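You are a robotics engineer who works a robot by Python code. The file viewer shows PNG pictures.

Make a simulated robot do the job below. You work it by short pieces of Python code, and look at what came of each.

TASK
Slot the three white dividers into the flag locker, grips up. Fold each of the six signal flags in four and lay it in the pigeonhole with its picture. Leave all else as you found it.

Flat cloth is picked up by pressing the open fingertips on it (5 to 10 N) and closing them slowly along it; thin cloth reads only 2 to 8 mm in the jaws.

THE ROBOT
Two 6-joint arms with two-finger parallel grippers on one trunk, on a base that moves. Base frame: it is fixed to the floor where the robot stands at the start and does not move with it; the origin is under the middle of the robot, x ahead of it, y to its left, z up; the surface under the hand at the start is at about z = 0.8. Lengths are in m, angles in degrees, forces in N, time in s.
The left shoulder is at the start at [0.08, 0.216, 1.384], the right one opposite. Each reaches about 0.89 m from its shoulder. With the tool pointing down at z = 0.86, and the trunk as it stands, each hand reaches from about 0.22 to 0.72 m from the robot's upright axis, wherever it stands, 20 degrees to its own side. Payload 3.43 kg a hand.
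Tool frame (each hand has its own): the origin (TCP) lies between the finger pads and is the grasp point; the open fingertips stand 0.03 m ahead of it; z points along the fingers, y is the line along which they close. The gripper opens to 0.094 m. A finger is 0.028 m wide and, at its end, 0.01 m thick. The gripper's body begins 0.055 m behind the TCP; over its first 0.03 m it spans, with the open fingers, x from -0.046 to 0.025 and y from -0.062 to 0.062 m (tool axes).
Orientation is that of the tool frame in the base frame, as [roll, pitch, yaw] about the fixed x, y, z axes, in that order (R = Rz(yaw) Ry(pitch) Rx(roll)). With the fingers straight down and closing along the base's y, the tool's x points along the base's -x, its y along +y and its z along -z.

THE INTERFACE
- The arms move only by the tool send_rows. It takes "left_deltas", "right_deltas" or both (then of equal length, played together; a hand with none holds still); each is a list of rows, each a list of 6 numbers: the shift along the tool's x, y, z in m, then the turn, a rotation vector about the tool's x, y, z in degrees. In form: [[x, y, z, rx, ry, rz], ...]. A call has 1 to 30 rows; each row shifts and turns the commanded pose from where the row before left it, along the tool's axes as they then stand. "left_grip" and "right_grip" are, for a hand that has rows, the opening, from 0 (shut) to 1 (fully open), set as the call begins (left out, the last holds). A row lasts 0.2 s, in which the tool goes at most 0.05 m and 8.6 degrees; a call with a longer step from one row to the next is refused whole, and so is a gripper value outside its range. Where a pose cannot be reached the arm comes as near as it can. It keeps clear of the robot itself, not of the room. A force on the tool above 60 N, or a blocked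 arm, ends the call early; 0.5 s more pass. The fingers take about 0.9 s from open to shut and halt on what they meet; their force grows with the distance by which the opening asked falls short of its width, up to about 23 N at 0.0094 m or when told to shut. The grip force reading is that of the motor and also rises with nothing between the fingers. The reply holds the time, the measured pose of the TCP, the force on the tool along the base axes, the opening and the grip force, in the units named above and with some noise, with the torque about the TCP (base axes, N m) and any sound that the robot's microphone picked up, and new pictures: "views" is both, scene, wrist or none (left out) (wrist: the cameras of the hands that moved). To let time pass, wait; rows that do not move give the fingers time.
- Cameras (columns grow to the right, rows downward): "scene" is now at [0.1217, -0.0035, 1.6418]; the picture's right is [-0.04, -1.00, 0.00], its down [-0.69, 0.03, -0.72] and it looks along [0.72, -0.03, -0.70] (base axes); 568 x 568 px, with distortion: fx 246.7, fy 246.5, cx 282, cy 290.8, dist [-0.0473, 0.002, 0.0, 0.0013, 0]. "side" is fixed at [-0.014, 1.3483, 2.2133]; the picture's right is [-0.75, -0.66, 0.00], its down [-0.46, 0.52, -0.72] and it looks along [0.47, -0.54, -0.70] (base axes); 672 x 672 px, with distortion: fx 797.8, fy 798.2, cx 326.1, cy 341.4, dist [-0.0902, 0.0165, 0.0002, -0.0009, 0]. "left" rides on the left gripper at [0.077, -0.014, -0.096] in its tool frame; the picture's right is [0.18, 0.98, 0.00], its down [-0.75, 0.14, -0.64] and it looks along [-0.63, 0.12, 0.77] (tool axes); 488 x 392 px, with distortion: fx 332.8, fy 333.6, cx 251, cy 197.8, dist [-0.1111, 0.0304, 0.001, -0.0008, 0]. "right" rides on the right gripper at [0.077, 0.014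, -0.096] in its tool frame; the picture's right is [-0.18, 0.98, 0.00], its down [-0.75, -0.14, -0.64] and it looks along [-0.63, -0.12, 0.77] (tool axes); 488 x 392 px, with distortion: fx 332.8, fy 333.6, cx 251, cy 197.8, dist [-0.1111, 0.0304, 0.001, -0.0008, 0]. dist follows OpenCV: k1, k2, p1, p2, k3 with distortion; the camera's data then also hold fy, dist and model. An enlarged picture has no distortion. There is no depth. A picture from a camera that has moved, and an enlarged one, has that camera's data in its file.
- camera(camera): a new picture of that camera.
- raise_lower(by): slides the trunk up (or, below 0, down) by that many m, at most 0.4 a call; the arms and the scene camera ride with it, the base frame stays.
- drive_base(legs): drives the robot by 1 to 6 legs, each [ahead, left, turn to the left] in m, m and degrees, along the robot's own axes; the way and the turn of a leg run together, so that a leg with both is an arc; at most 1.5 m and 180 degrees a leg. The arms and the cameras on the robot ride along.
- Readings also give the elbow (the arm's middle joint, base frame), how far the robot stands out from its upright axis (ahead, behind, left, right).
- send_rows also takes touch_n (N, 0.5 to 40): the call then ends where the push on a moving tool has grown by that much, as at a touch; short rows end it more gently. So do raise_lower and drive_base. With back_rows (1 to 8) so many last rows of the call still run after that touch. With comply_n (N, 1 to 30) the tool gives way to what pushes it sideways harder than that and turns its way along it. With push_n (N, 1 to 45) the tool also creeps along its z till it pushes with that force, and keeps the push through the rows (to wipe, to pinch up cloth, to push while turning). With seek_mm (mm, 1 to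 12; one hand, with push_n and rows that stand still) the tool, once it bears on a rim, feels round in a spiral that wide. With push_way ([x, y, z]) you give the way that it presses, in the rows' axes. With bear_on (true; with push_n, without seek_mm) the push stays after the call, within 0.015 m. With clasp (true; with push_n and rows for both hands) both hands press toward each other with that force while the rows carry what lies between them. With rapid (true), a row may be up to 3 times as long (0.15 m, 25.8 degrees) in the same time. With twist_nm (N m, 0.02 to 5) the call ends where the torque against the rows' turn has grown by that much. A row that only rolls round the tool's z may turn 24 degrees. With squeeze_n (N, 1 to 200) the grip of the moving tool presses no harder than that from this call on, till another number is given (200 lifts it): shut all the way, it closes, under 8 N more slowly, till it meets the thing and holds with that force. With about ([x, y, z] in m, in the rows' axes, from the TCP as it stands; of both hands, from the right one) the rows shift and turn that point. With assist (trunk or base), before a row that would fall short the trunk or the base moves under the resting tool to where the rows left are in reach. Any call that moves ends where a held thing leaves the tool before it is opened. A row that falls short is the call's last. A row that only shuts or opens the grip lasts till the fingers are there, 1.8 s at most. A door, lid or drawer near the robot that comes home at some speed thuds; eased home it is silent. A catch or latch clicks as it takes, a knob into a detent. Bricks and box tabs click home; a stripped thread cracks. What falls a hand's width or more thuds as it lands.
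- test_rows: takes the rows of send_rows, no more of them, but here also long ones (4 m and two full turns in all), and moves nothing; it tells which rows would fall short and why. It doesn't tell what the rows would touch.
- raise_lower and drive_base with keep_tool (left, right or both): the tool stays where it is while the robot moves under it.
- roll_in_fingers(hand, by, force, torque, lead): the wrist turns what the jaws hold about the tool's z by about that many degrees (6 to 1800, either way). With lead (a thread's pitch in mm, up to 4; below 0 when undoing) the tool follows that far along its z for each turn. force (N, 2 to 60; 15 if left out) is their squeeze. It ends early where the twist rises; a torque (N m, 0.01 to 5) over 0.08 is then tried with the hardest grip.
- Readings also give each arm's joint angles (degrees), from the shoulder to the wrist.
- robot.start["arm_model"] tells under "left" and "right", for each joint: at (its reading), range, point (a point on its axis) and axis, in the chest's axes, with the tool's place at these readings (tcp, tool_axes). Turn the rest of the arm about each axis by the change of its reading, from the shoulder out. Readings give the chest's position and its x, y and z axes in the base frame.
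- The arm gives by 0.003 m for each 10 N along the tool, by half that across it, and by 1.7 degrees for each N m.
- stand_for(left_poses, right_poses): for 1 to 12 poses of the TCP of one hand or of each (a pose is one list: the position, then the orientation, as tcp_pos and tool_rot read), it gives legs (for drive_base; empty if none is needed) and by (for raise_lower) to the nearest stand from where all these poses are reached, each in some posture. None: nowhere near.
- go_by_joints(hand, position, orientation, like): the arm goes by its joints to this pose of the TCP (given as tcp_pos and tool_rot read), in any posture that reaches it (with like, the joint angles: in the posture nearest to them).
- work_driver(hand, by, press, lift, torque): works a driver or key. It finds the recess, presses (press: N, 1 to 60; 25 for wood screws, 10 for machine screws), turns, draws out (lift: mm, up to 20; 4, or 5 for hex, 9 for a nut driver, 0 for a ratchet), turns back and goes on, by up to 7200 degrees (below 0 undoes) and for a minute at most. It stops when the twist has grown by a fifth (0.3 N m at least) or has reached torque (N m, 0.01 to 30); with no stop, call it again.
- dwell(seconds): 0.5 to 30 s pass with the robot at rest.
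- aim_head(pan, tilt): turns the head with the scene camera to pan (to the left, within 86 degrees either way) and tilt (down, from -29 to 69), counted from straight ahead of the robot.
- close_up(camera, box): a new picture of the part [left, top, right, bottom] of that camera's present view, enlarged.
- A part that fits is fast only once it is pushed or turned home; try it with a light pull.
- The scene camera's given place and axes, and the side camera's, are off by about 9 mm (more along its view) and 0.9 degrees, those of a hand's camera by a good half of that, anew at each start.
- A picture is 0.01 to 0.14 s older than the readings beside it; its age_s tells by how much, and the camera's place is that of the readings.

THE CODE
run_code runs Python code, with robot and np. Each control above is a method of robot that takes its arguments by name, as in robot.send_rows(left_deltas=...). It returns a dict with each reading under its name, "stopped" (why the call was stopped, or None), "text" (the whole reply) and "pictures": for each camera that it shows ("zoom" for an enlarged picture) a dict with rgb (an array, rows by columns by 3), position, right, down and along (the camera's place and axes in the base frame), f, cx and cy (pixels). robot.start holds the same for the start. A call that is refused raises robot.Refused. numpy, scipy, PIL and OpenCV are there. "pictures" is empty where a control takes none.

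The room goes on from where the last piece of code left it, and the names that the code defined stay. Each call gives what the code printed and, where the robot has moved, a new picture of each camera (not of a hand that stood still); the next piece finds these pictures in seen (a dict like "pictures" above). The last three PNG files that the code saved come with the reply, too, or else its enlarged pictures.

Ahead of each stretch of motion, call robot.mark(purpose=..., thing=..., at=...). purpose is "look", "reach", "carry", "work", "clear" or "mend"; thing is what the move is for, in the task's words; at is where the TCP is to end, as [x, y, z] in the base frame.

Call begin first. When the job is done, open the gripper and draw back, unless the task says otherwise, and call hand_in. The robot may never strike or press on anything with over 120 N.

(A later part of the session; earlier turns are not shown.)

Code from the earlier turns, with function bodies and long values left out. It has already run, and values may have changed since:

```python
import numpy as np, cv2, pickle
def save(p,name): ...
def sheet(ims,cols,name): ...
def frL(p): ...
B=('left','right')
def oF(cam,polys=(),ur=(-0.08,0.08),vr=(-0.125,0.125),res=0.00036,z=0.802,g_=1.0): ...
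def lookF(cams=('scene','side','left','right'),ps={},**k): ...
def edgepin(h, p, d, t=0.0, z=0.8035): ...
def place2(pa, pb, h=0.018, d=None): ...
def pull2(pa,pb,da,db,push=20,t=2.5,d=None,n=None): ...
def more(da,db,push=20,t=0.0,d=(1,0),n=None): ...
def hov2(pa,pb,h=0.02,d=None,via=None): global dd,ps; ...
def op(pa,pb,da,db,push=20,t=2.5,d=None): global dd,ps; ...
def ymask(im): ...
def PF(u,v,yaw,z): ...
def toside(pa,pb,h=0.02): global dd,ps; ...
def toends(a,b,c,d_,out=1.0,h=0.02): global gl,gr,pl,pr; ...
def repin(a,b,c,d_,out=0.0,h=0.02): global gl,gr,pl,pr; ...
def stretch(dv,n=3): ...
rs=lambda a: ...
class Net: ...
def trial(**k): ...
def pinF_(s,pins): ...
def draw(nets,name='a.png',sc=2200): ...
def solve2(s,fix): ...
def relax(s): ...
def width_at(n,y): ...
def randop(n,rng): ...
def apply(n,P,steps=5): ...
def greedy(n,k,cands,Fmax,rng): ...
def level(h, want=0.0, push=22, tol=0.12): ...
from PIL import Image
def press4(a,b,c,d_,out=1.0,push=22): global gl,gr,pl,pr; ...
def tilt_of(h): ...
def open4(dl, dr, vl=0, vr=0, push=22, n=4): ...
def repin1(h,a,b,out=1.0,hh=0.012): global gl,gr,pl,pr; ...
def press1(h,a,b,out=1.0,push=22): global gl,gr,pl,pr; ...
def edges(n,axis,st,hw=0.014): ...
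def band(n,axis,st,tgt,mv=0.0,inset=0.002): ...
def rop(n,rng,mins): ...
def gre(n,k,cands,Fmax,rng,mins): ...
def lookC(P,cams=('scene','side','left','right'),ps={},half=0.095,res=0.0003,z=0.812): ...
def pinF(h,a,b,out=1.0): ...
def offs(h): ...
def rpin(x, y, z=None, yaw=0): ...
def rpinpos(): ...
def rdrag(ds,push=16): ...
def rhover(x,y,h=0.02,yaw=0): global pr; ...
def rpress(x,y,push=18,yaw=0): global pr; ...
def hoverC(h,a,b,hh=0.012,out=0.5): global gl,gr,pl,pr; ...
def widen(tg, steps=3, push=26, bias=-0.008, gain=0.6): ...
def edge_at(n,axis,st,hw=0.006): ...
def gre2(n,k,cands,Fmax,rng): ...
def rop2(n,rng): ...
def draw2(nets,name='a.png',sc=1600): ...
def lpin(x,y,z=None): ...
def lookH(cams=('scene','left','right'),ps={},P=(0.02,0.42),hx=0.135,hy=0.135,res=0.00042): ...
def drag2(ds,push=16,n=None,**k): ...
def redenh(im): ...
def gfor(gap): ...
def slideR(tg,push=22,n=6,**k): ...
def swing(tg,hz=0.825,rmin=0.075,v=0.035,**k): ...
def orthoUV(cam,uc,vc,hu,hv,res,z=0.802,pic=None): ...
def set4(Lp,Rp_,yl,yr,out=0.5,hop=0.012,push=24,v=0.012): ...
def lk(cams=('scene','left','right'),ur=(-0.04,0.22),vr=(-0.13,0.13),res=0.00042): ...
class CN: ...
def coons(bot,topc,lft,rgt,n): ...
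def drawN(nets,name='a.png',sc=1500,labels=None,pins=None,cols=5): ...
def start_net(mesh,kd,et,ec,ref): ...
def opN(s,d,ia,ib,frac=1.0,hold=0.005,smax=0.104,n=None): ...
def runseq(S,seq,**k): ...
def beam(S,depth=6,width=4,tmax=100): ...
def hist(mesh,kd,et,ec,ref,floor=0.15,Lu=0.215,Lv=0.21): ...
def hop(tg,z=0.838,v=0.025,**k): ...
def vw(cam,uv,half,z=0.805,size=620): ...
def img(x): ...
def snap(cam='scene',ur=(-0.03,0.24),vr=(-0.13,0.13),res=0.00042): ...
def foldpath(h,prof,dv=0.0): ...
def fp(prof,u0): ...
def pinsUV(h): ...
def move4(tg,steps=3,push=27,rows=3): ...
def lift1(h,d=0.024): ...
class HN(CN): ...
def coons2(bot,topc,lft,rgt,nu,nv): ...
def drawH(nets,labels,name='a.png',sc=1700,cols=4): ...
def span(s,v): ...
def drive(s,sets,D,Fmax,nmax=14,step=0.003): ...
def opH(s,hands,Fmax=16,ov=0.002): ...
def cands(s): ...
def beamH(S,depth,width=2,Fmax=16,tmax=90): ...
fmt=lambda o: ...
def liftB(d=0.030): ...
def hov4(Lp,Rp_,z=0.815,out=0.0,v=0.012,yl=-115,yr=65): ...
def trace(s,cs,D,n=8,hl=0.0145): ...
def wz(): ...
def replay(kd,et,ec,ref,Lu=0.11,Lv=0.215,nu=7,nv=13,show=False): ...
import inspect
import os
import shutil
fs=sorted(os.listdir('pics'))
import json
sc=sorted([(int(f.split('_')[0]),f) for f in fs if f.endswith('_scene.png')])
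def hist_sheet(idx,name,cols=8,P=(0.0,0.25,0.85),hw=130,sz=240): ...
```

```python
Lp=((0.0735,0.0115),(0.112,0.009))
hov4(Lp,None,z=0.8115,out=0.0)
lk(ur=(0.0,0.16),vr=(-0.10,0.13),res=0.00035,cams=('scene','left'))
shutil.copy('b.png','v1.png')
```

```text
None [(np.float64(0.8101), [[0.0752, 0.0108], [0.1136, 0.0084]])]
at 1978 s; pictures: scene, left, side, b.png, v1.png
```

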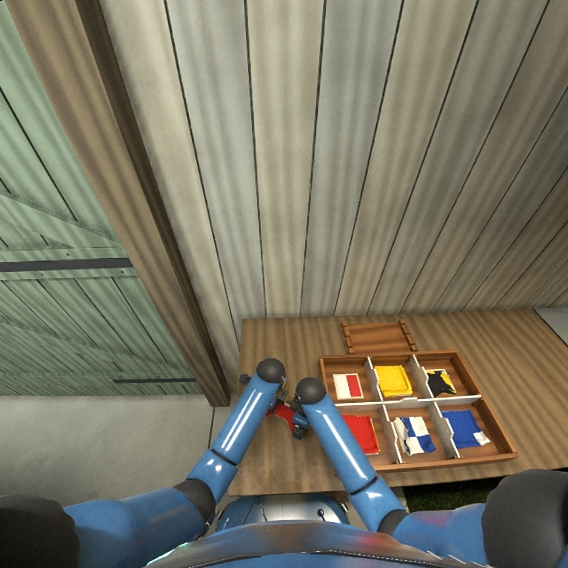

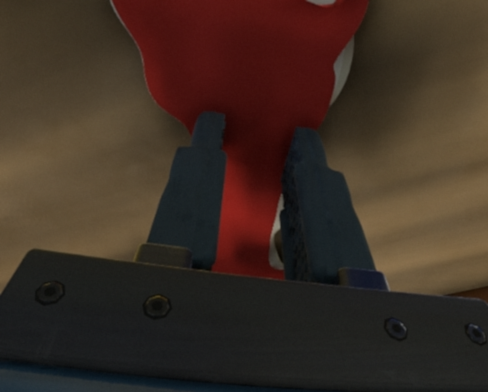

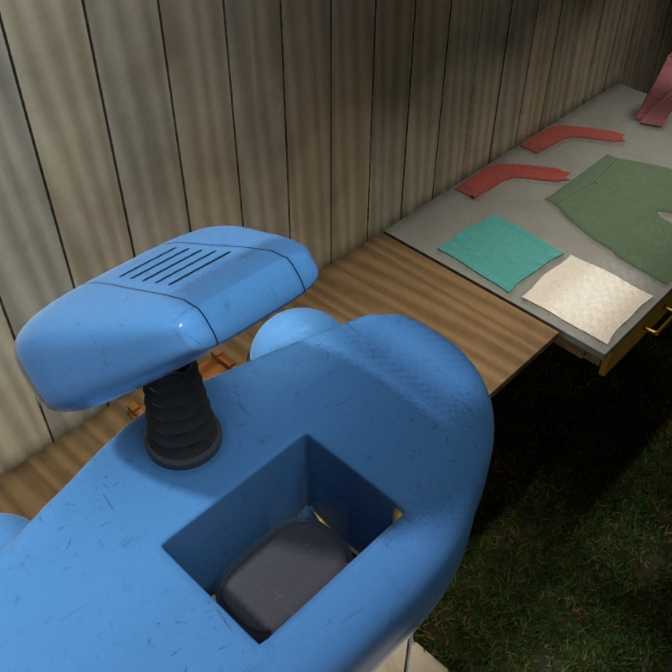

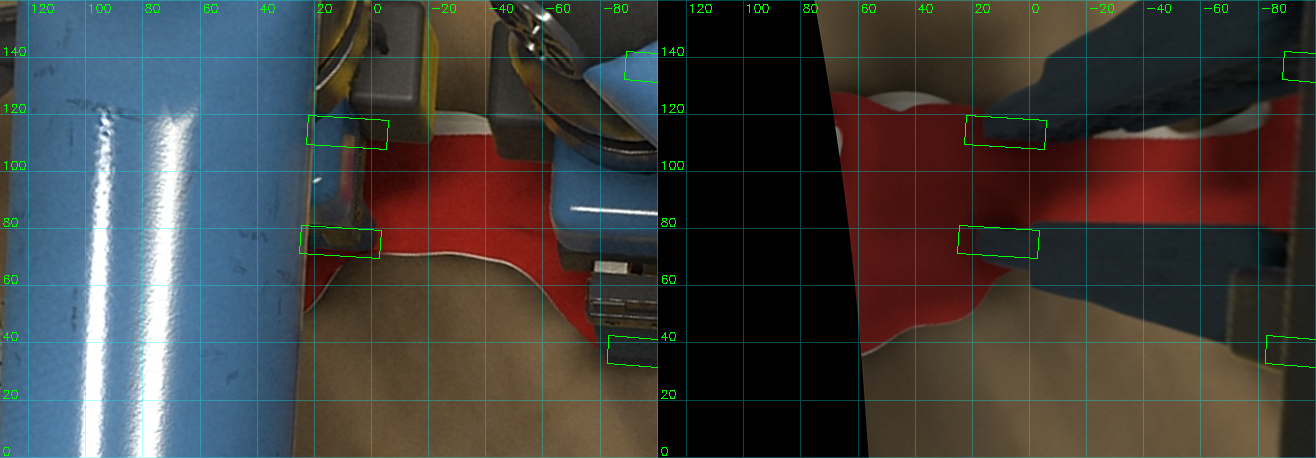

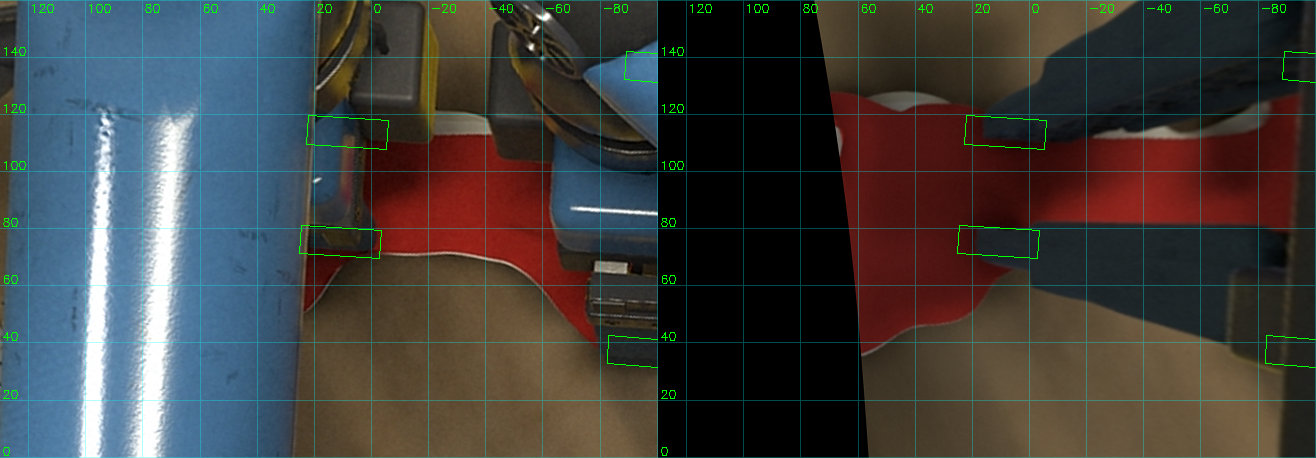

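```python
set4(((0.0735,0.0115),(0.1115,0.009)),None,-118,61,out=1.0,hop=0.004,push=38)
widen({'left':(0.018,0.003,0.002)},steps=4,push=39,bias=0.0)
print(np.round(pinsUV('left'),4).tolist())
lk(ur=(0.0,0.16),vr=(-0.12,0.13),res=0.0004)
shutil.copy('b.png','v2.png')
```

```text
left gap 0.0281 yaw -118.8
None [('left', [1.7, -1.0, -0.2])]
left F [ 0.7  1.4 34.6] load share to the far/left finger -0.33 tilt 0.10 tip [0.0298 0.4281 0.801 ] gap 0.0274
left F [ 5.5 -2.3 38.2] off -0.016 tilt 0.30 [0.0307 0.4276 0.8011] 0.0316
left F [ 4.3 -3.3 38.7] off -0.010 tilt 0.10 [0.0299 0.4281 0.801 ] 0.0366
left F [ 5.2 -5.3 37.8] off -0.006 tilt 0.00 [0.0285 0.4287 0.801 ] 0.043
left F [ 6.2 -4.3 41.1] off -0.007 tilt 0.00 [0.0269 0.4296 0.801 ] 0.0468
[[0.0651, 0.0119], [0.1218, 0.0082]]
at 1984 s; pictures: scene, left, side, b.png, v2.png
```

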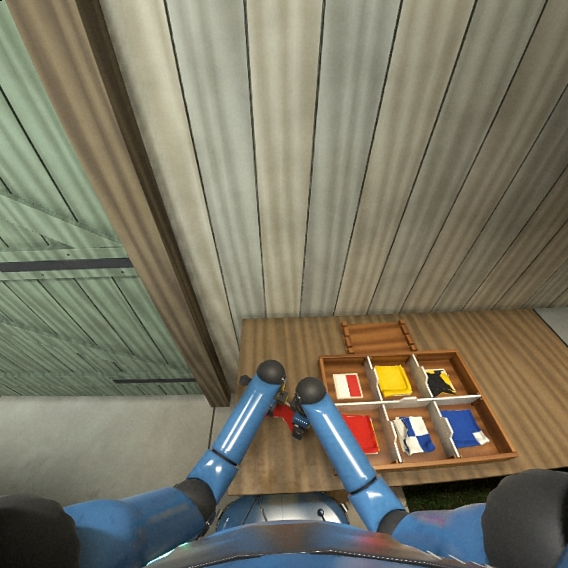

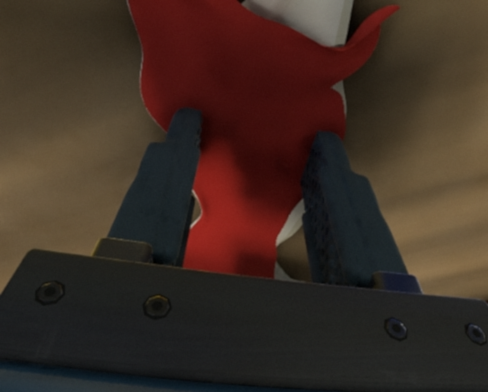

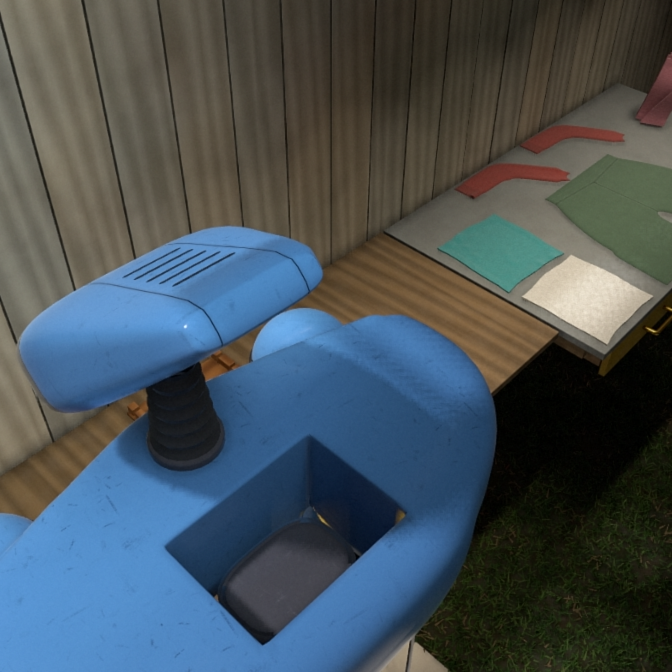

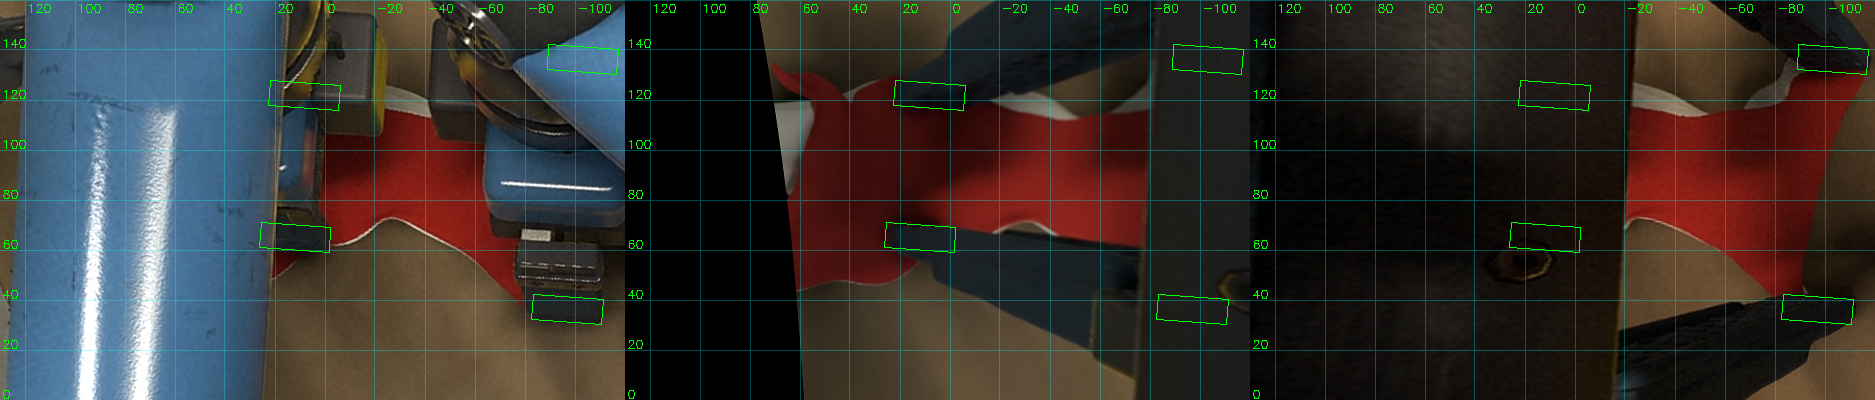

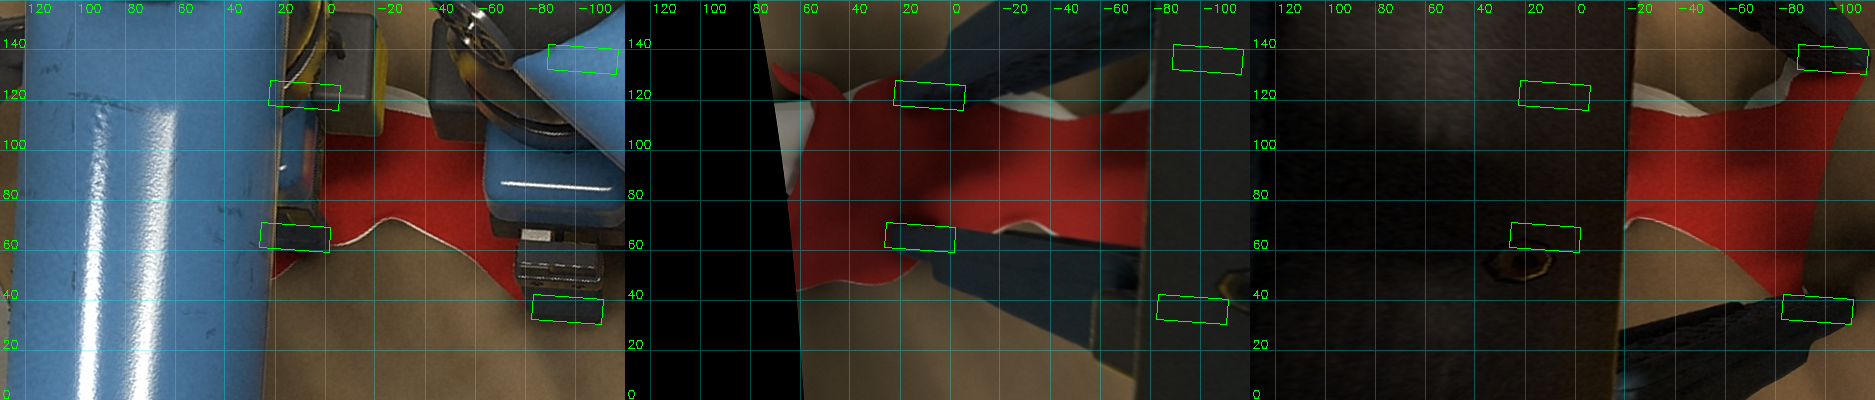

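```python
widen({'left':(0.020,-0.002,0.005)},steps=4,push=39,bias=0.0)
print(np.round(pinsUV('left'),4).tolist())
def lk2(name,**k):
    lk(**k); os.replace('b.png',name)
lk2('v3.png',ur=(0.0,0.16),vr=(-0.12,0.13),res=0.0004)
```

```text
left F [ 2.9 -5.3 40.3] off 0.003 tilt -0.10 [0.025  0.4312 0.8009] 0.0508
left F [ 6.4 -8.6 38.3] off -0.011 tilt -0.10 [0.0232 0.4327 0.8009] 0.0542
left F [ 3.2 -9.4 38.9] off -0.002 tilt -0.10 [0.0207 0.4346 0.8009] 0.0596
left F [  3.7 -10.2  39. ] off 0.001 tilt -0.10 [0.0187 0.4371 0.8009] 0.063
[[0.0464, 0.016], [0.1193, 0.0108]]
at 1988 s; pictures: scene, left, side, v3.png
```

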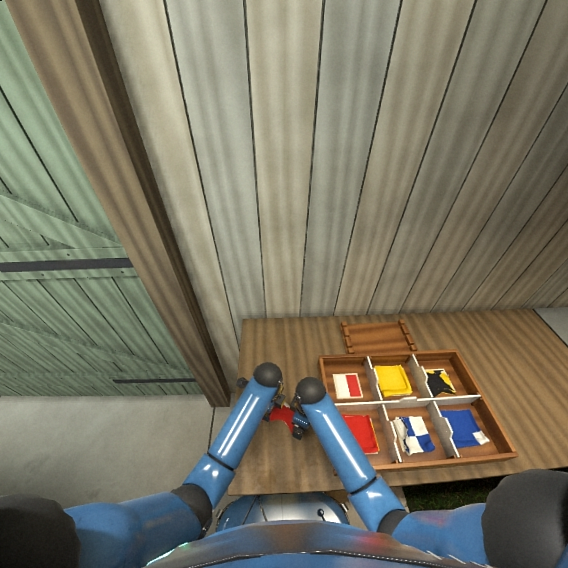

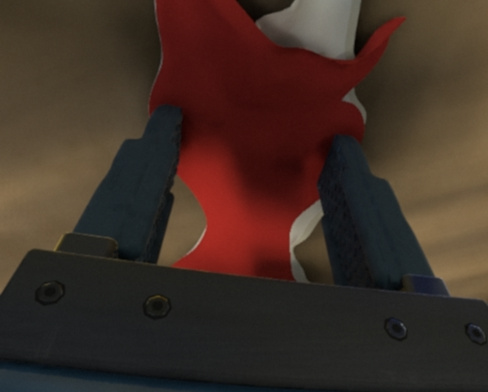

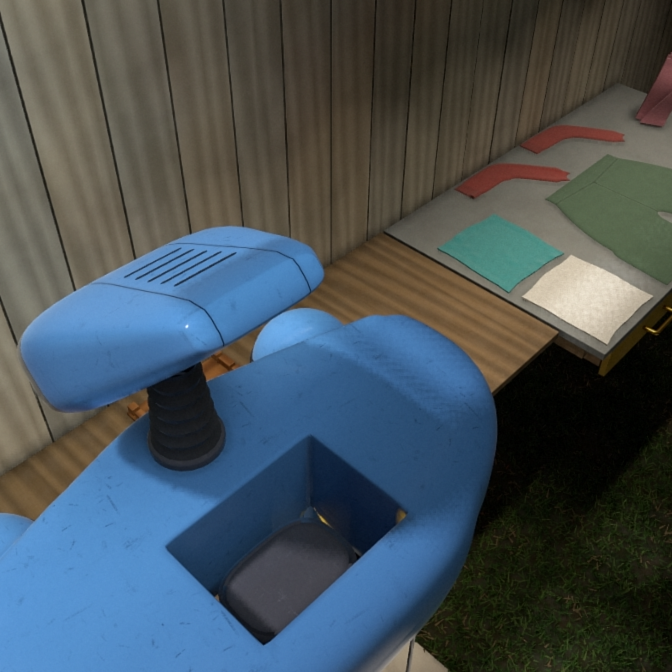

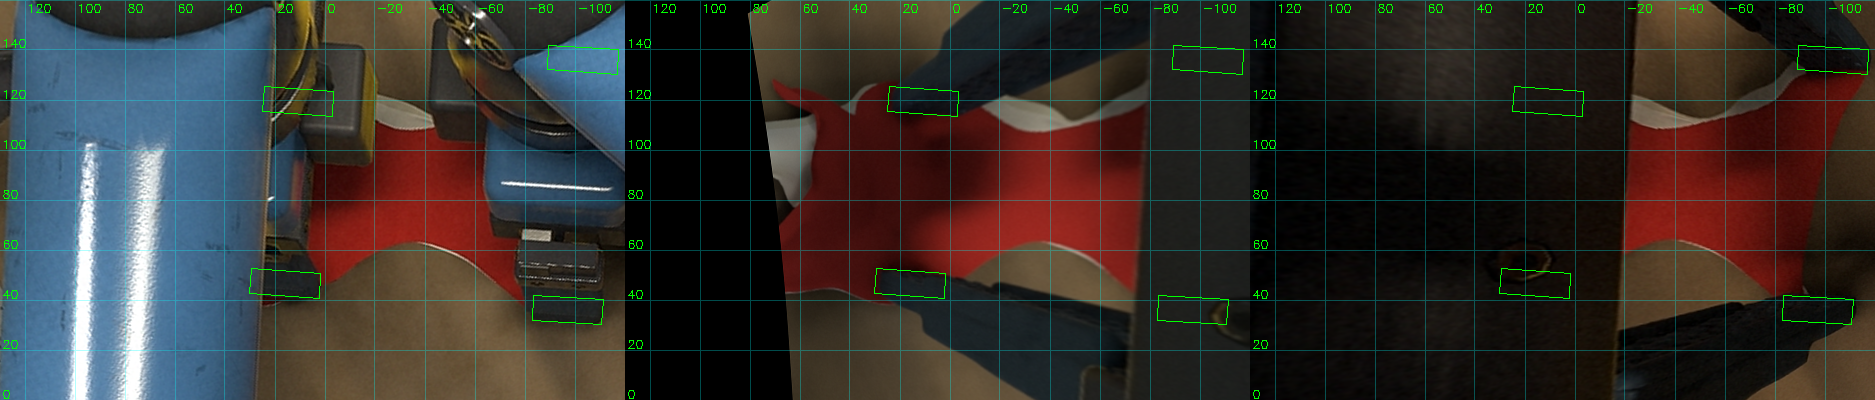

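```python
widen({'left':(0.005,0.0,0.014)},steps=4,push=39,bias=0.0)
print(np.round(pinsUV('left'),4).tolist())
lk2('v4.png',ur=(0.0,0.16),vr=(-0.12,0.13),res=0.0004)
for i in range(2):
    ST=robot.dwell(seconds=30); print(ST['left_ft_force'],ST['right_ft_force'])
lk2('v5.png',ur=(0.0,0.16),vr=(-0.12,0.13),res=0.0004)
```

```text
left F [  0.6 -12.2  39.4] off 0.002 tilt -0.10 [0.0186 0.4398 0.8009] 0.0632
left F [ -0.  -12.8  40.7] off -0.000 tilt -0.10 [0.0188 0.4434 0.8009] 0.0636
left F [ -2.6 -15.2  39.7] off 0.002 tilt -0.10 [0.0193 0.4462 0.8009] 0.0648
left F [ -5.  -16.2  39.2] off 0.009 tilt -0.10 [0.0194 0.4491 0.8009] 0.0662
[[0.0404, 0.0273], [0.1164, 0.0217]]
[-6.5, -15.6, 39.0] [9.5, 10.5, 40.0]
[-6.4, -15.6, 39.0] [9.3, 10.4, 40.0]
at 2051 s; pictures: scene, left, side, v4.png, v5.png
```

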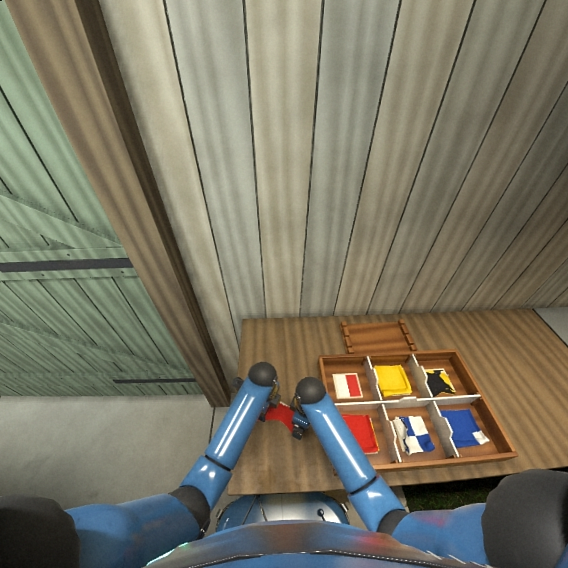

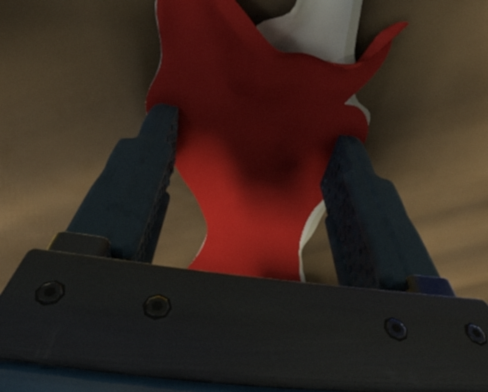

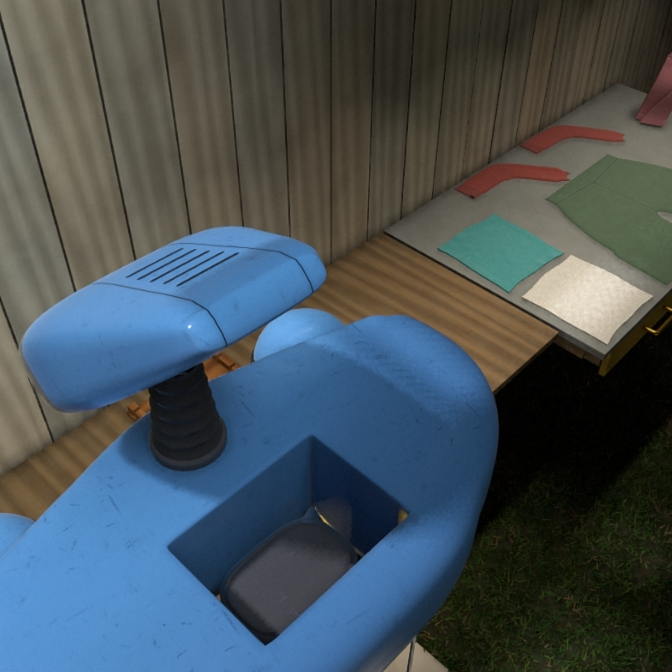

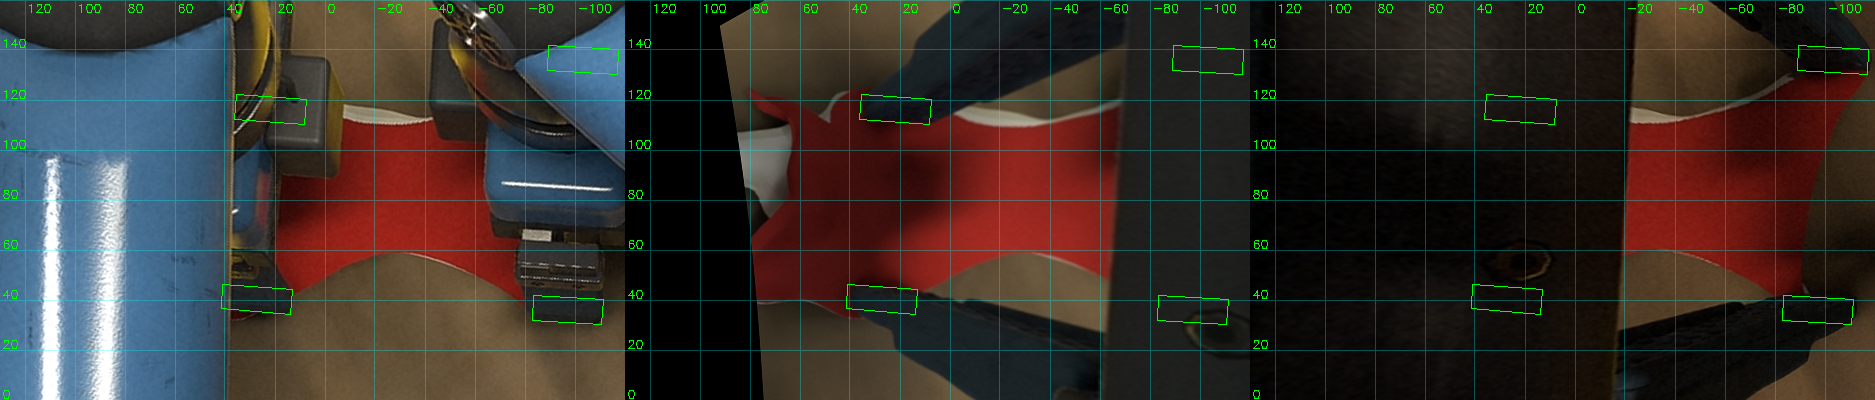

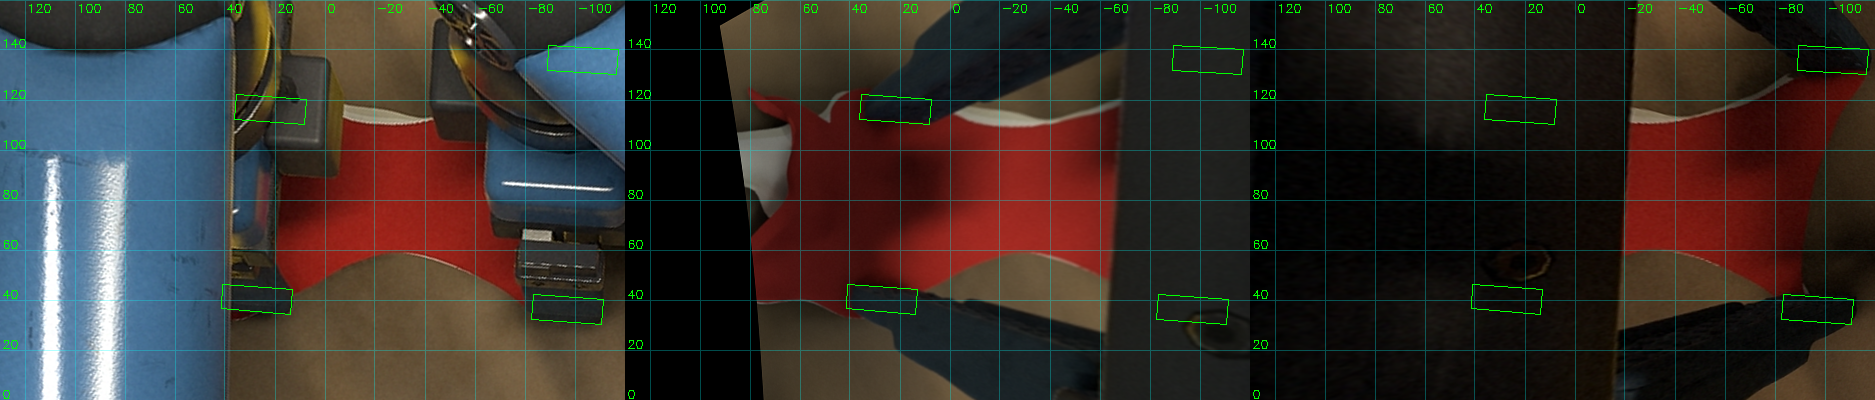

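```python
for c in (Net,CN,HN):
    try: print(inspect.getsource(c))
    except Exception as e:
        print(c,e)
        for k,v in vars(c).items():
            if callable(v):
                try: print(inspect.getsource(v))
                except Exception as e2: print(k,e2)
hist_sheet(range(730,885,4),'hs2.png',cols=8,P=(0.0,0.42,0.82),hw=70)
```

```text
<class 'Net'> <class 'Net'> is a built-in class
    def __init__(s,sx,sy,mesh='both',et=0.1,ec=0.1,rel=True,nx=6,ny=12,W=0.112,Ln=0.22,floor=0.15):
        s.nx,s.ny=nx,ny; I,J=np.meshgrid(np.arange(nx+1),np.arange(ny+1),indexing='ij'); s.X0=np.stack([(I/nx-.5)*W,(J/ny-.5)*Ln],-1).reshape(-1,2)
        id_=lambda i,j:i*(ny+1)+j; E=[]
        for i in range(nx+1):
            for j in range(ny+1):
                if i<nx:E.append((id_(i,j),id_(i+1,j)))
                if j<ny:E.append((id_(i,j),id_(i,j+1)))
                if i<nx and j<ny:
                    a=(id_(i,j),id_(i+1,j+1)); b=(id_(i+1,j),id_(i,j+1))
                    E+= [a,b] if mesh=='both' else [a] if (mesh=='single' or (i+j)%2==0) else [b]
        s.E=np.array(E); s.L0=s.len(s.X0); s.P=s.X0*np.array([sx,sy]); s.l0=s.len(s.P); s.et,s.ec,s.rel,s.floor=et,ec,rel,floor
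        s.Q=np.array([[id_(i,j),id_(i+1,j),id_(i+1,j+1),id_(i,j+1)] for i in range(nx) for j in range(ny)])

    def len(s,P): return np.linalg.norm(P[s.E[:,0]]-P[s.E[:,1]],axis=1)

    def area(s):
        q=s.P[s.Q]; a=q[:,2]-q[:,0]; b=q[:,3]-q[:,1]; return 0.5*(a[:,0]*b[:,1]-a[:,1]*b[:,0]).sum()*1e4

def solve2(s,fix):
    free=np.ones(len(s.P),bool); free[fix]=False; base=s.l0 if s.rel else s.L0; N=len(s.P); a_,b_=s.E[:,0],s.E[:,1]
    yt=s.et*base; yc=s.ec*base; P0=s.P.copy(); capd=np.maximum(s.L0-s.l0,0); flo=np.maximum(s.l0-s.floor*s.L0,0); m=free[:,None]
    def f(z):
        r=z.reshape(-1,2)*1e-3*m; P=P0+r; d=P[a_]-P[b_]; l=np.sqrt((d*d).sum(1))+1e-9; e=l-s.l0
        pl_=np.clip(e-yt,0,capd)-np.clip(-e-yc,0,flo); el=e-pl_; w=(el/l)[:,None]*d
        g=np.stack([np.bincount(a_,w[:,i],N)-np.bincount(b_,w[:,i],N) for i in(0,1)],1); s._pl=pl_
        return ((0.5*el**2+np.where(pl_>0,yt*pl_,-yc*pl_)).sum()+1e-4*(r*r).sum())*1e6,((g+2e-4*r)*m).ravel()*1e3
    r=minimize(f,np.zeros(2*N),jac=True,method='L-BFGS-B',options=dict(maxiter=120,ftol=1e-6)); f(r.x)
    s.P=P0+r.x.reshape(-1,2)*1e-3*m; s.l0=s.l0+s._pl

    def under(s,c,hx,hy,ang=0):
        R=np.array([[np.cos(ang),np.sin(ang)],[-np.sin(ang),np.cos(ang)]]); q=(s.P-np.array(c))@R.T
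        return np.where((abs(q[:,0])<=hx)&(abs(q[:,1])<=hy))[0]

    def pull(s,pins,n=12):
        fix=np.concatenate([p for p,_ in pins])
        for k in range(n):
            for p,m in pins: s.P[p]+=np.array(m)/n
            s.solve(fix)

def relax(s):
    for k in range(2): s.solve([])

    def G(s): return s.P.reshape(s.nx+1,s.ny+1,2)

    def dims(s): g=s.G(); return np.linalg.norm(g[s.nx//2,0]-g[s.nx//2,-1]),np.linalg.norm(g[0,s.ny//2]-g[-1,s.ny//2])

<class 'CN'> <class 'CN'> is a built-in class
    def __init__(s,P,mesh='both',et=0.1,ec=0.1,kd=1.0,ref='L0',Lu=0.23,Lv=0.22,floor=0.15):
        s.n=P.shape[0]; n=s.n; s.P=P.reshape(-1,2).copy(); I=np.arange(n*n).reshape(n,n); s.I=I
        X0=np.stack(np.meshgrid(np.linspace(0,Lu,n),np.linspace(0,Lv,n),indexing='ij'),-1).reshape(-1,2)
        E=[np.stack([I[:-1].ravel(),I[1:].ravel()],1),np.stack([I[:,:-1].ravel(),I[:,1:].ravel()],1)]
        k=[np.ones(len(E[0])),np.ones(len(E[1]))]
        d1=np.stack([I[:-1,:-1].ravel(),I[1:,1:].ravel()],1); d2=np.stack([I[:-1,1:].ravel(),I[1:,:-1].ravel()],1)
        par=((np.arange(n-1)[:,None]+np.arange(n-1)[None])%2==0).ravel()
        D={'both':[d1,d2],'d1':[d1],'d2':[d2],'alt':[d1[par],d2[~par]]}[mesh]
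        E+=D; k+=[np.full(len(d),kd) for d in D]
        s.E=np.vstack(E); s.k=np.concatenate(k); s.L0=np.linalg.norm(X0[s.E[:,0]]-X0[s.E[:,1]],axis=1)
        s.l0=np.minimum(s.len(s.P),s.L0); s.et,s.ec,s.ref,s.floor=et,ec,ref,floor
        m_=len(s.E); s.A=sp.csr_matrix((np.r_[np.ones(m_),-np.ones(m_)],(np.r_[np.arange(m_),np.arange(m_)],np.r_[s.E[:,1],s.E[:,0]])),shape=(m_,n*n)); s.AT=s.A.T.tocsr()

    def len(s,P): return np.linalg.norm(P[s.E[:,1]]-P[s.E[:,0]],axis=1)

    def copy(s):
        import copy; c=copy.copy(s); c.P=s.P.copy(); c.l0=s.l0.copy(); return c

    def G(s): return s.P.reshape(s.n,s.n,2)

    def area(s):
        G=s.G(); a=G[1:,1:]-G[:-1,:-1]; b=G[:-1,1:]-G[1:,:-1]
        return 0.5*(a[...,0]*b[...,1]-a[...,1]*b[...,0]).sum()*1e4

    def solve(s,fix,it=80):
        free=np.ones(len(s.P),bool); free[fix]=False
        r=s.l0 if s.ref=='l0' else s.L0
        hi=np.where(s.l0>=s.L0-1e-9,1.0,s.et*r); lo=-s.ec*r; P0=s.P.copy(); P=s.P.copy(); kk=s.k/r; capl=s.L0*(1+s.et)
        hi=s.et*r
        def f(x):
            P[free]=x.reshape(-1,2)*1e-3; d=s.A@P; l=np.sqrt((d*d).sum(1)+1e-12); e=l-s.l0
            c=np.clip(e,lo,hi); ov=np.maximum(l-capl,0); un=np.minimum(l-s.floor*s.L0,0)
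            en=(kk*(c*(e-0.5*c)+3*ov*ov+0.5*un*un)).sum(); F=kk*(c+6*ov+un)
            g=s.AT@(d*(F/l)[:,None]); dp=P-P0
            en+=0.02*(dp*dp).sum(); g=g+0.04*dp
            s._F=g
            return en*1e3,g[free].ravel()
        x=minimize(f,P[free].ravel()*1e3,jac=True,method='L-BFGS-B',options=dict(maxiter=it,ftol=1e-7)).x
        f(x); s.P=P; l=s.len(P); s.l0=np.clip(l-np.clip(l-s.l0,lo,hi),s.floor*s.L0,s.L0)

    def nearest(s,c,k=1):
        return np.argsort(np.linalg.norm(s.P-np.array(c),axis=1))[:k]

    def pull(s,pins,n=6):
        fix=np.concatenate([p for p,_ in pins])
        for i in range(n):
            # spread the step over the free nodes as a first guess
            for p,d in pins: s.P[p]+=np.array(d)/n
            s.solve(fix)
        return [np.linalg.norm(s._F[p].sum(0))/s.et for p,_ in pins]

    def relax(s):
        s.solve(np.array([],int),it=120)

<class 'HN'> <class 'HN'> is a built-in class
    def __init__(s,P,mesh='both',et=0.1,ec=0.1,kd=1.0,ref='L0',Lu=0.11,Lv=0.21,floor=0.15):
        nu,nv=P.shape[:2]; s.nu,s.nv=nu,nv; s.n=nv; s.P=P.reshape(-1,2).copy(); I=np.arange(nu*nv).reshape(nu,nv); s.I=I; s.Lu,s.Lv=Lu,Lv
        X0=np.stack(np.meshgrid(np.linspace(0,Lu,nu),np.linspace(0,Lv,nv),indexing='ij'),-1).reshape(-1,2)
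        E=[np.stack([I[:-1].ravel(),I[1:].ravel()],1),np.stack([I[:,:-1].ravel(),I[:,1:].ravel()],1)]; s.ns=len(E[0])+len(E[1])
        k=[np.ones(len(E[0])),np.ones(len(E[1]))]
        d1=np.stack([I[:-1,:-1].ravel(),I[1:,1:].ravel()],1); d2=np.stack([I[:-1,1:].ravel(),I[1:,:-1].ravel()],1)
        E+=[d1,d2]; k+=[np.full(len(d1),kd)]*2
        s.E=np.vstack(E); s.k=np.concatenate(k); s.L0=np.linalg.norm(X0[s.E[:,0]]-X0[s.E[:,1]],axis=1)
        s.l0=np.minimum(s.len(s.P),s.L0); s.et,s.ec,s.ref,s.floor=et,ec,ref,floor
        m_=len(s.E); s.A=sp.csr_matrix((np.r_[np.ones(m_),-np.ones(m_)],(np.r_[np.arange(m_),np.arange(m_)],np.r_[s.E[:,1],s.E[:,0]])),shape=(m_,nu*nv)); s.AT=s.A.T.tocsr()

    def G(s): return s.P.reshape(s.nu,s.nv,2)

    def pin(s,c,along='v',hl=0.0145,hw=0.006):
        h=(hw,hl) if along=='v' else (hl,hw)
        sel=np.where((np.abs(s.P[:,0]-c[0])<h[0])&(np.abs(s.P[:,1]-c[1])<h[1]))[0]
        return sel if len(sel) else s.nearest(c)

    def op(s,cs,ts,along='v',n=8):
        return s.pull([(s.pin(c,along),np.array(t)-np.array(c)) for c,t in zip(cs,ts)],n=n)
at 2051 s; pictures: hs2.png
```

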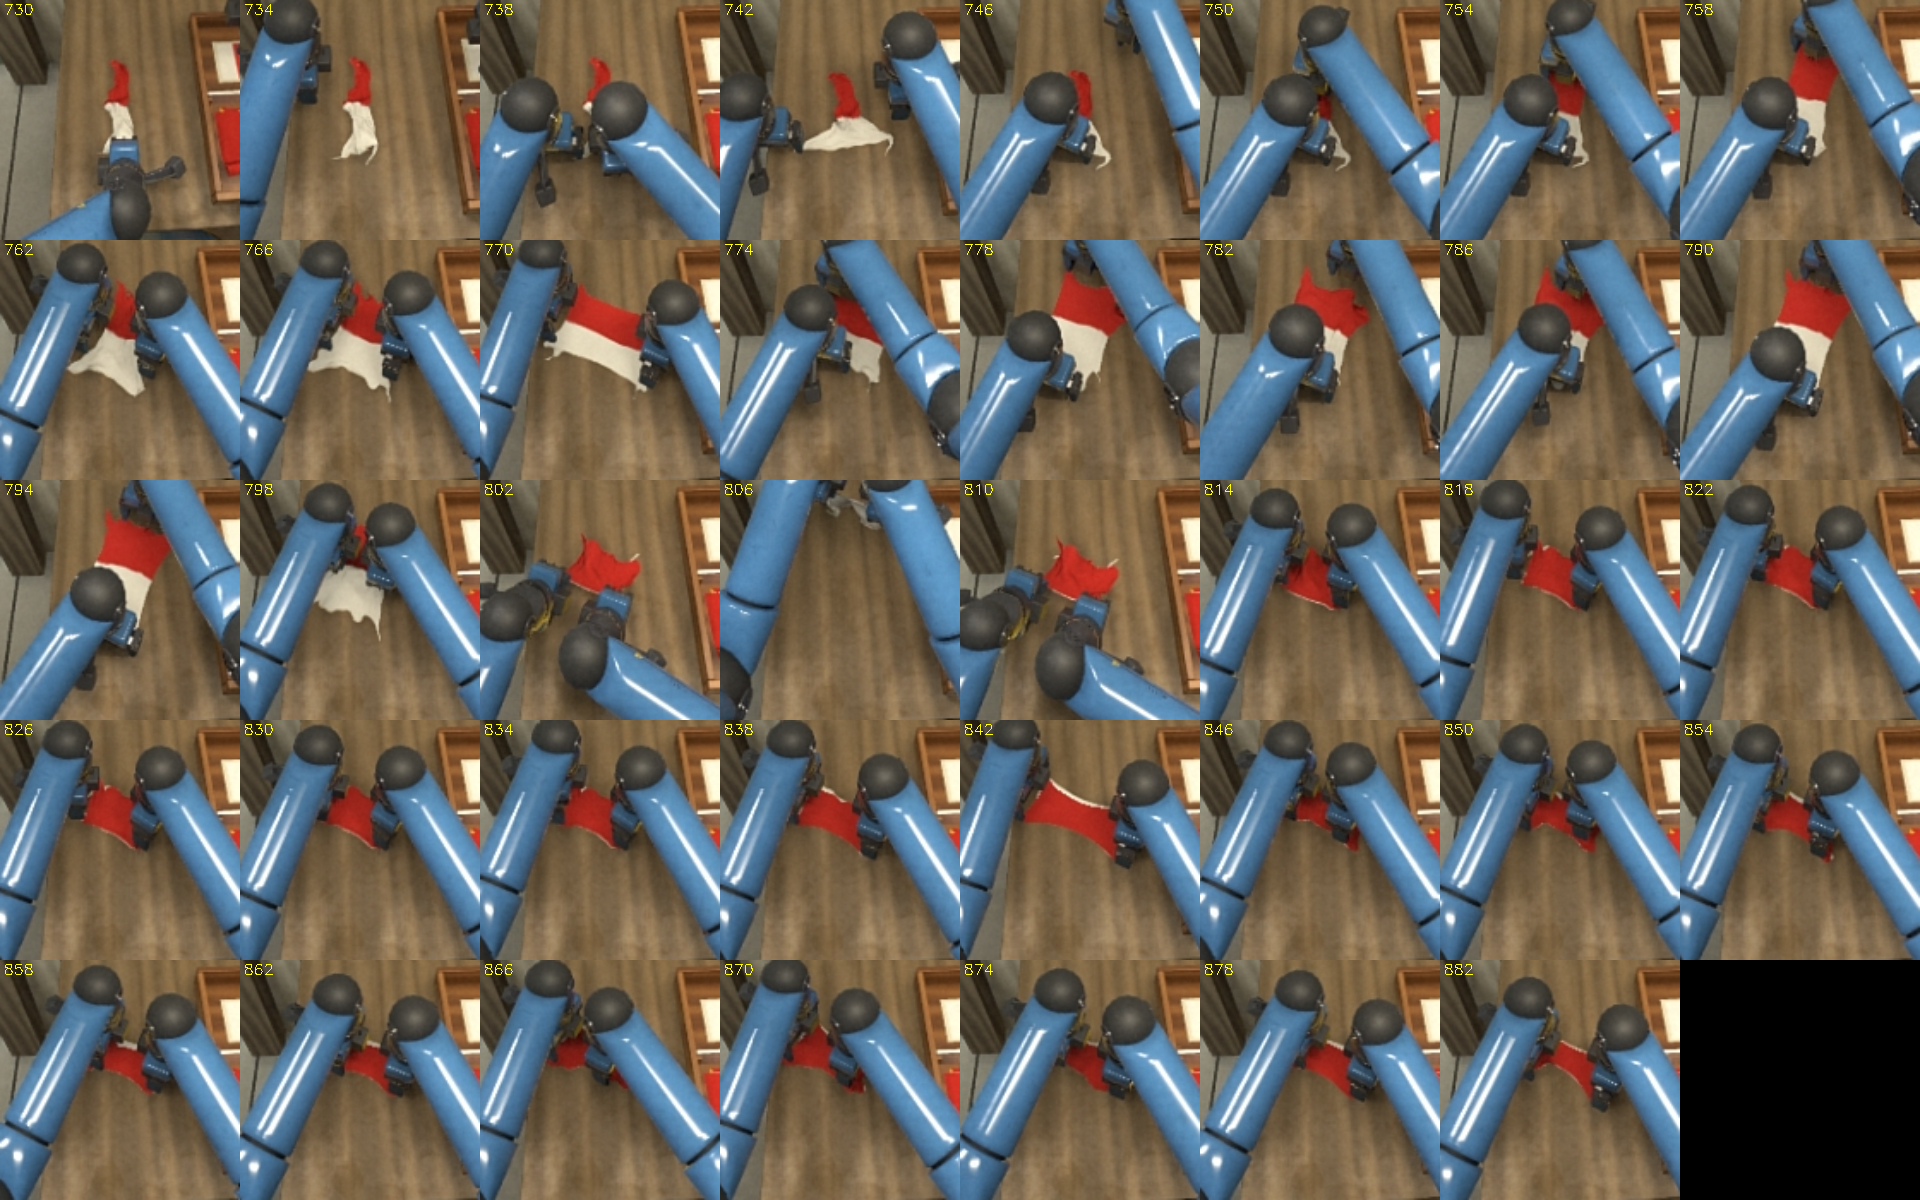

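```python
lift1('left',0.028)
hov4(((0.043,0.066),(0.112,0.062)),None,z=0.813,out=0.0)
lk2('v6.png',ur=(0.0,0.16),vr=(-0.12,0.13),res=0.0004)
```

```text
left lifted [0.0174 0.4587 0.8109] None
None [(np.float64(0.8128), [[0.0436, 0.0659], [0.1123, 0.062]])]
at 2054 s; pictures: scene, left, side, v6.png
```

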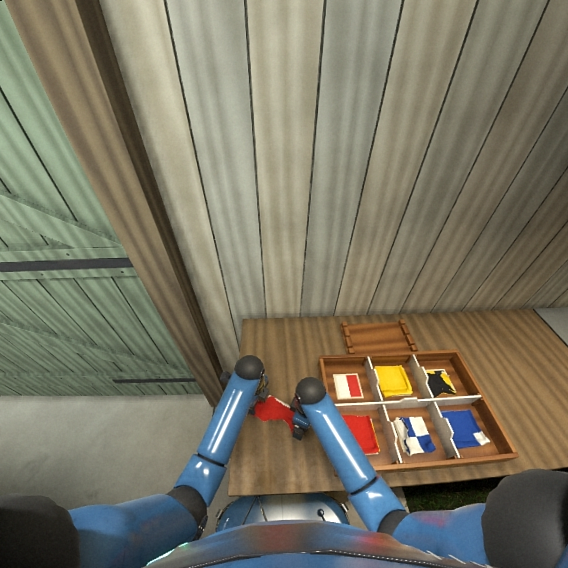

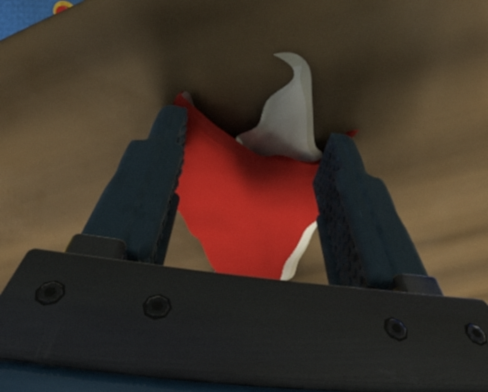

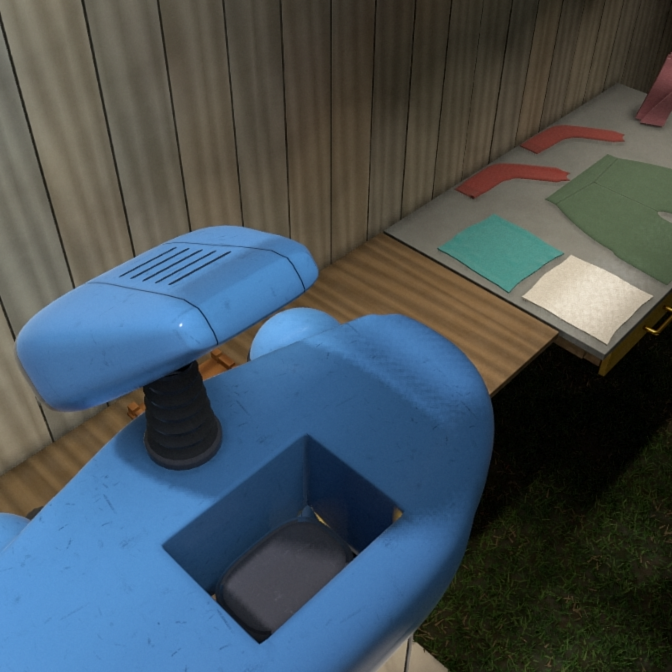

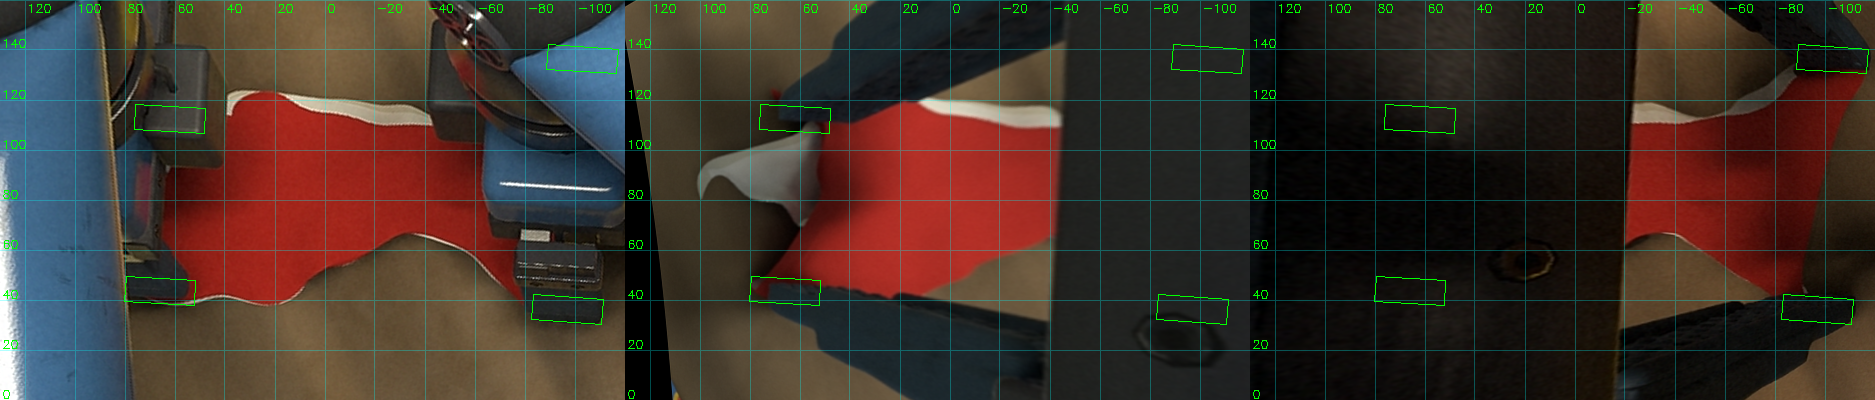

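```python
hov4(((0.046,0.065),(0.093,0.090)),None,z=0.812,out=0.0,yl=-90)
lk2('v7.png',ur=(0.02,0.15),vr=(0.0,0.13),res=0.00025,cams=('scene','left'))
```

```text
None [(np.float64(0.8111), [[0.046, 0.0648], [0.0926, 0.0895]])]
at 2057 s; pictures: scene, left, side, v7.png
```

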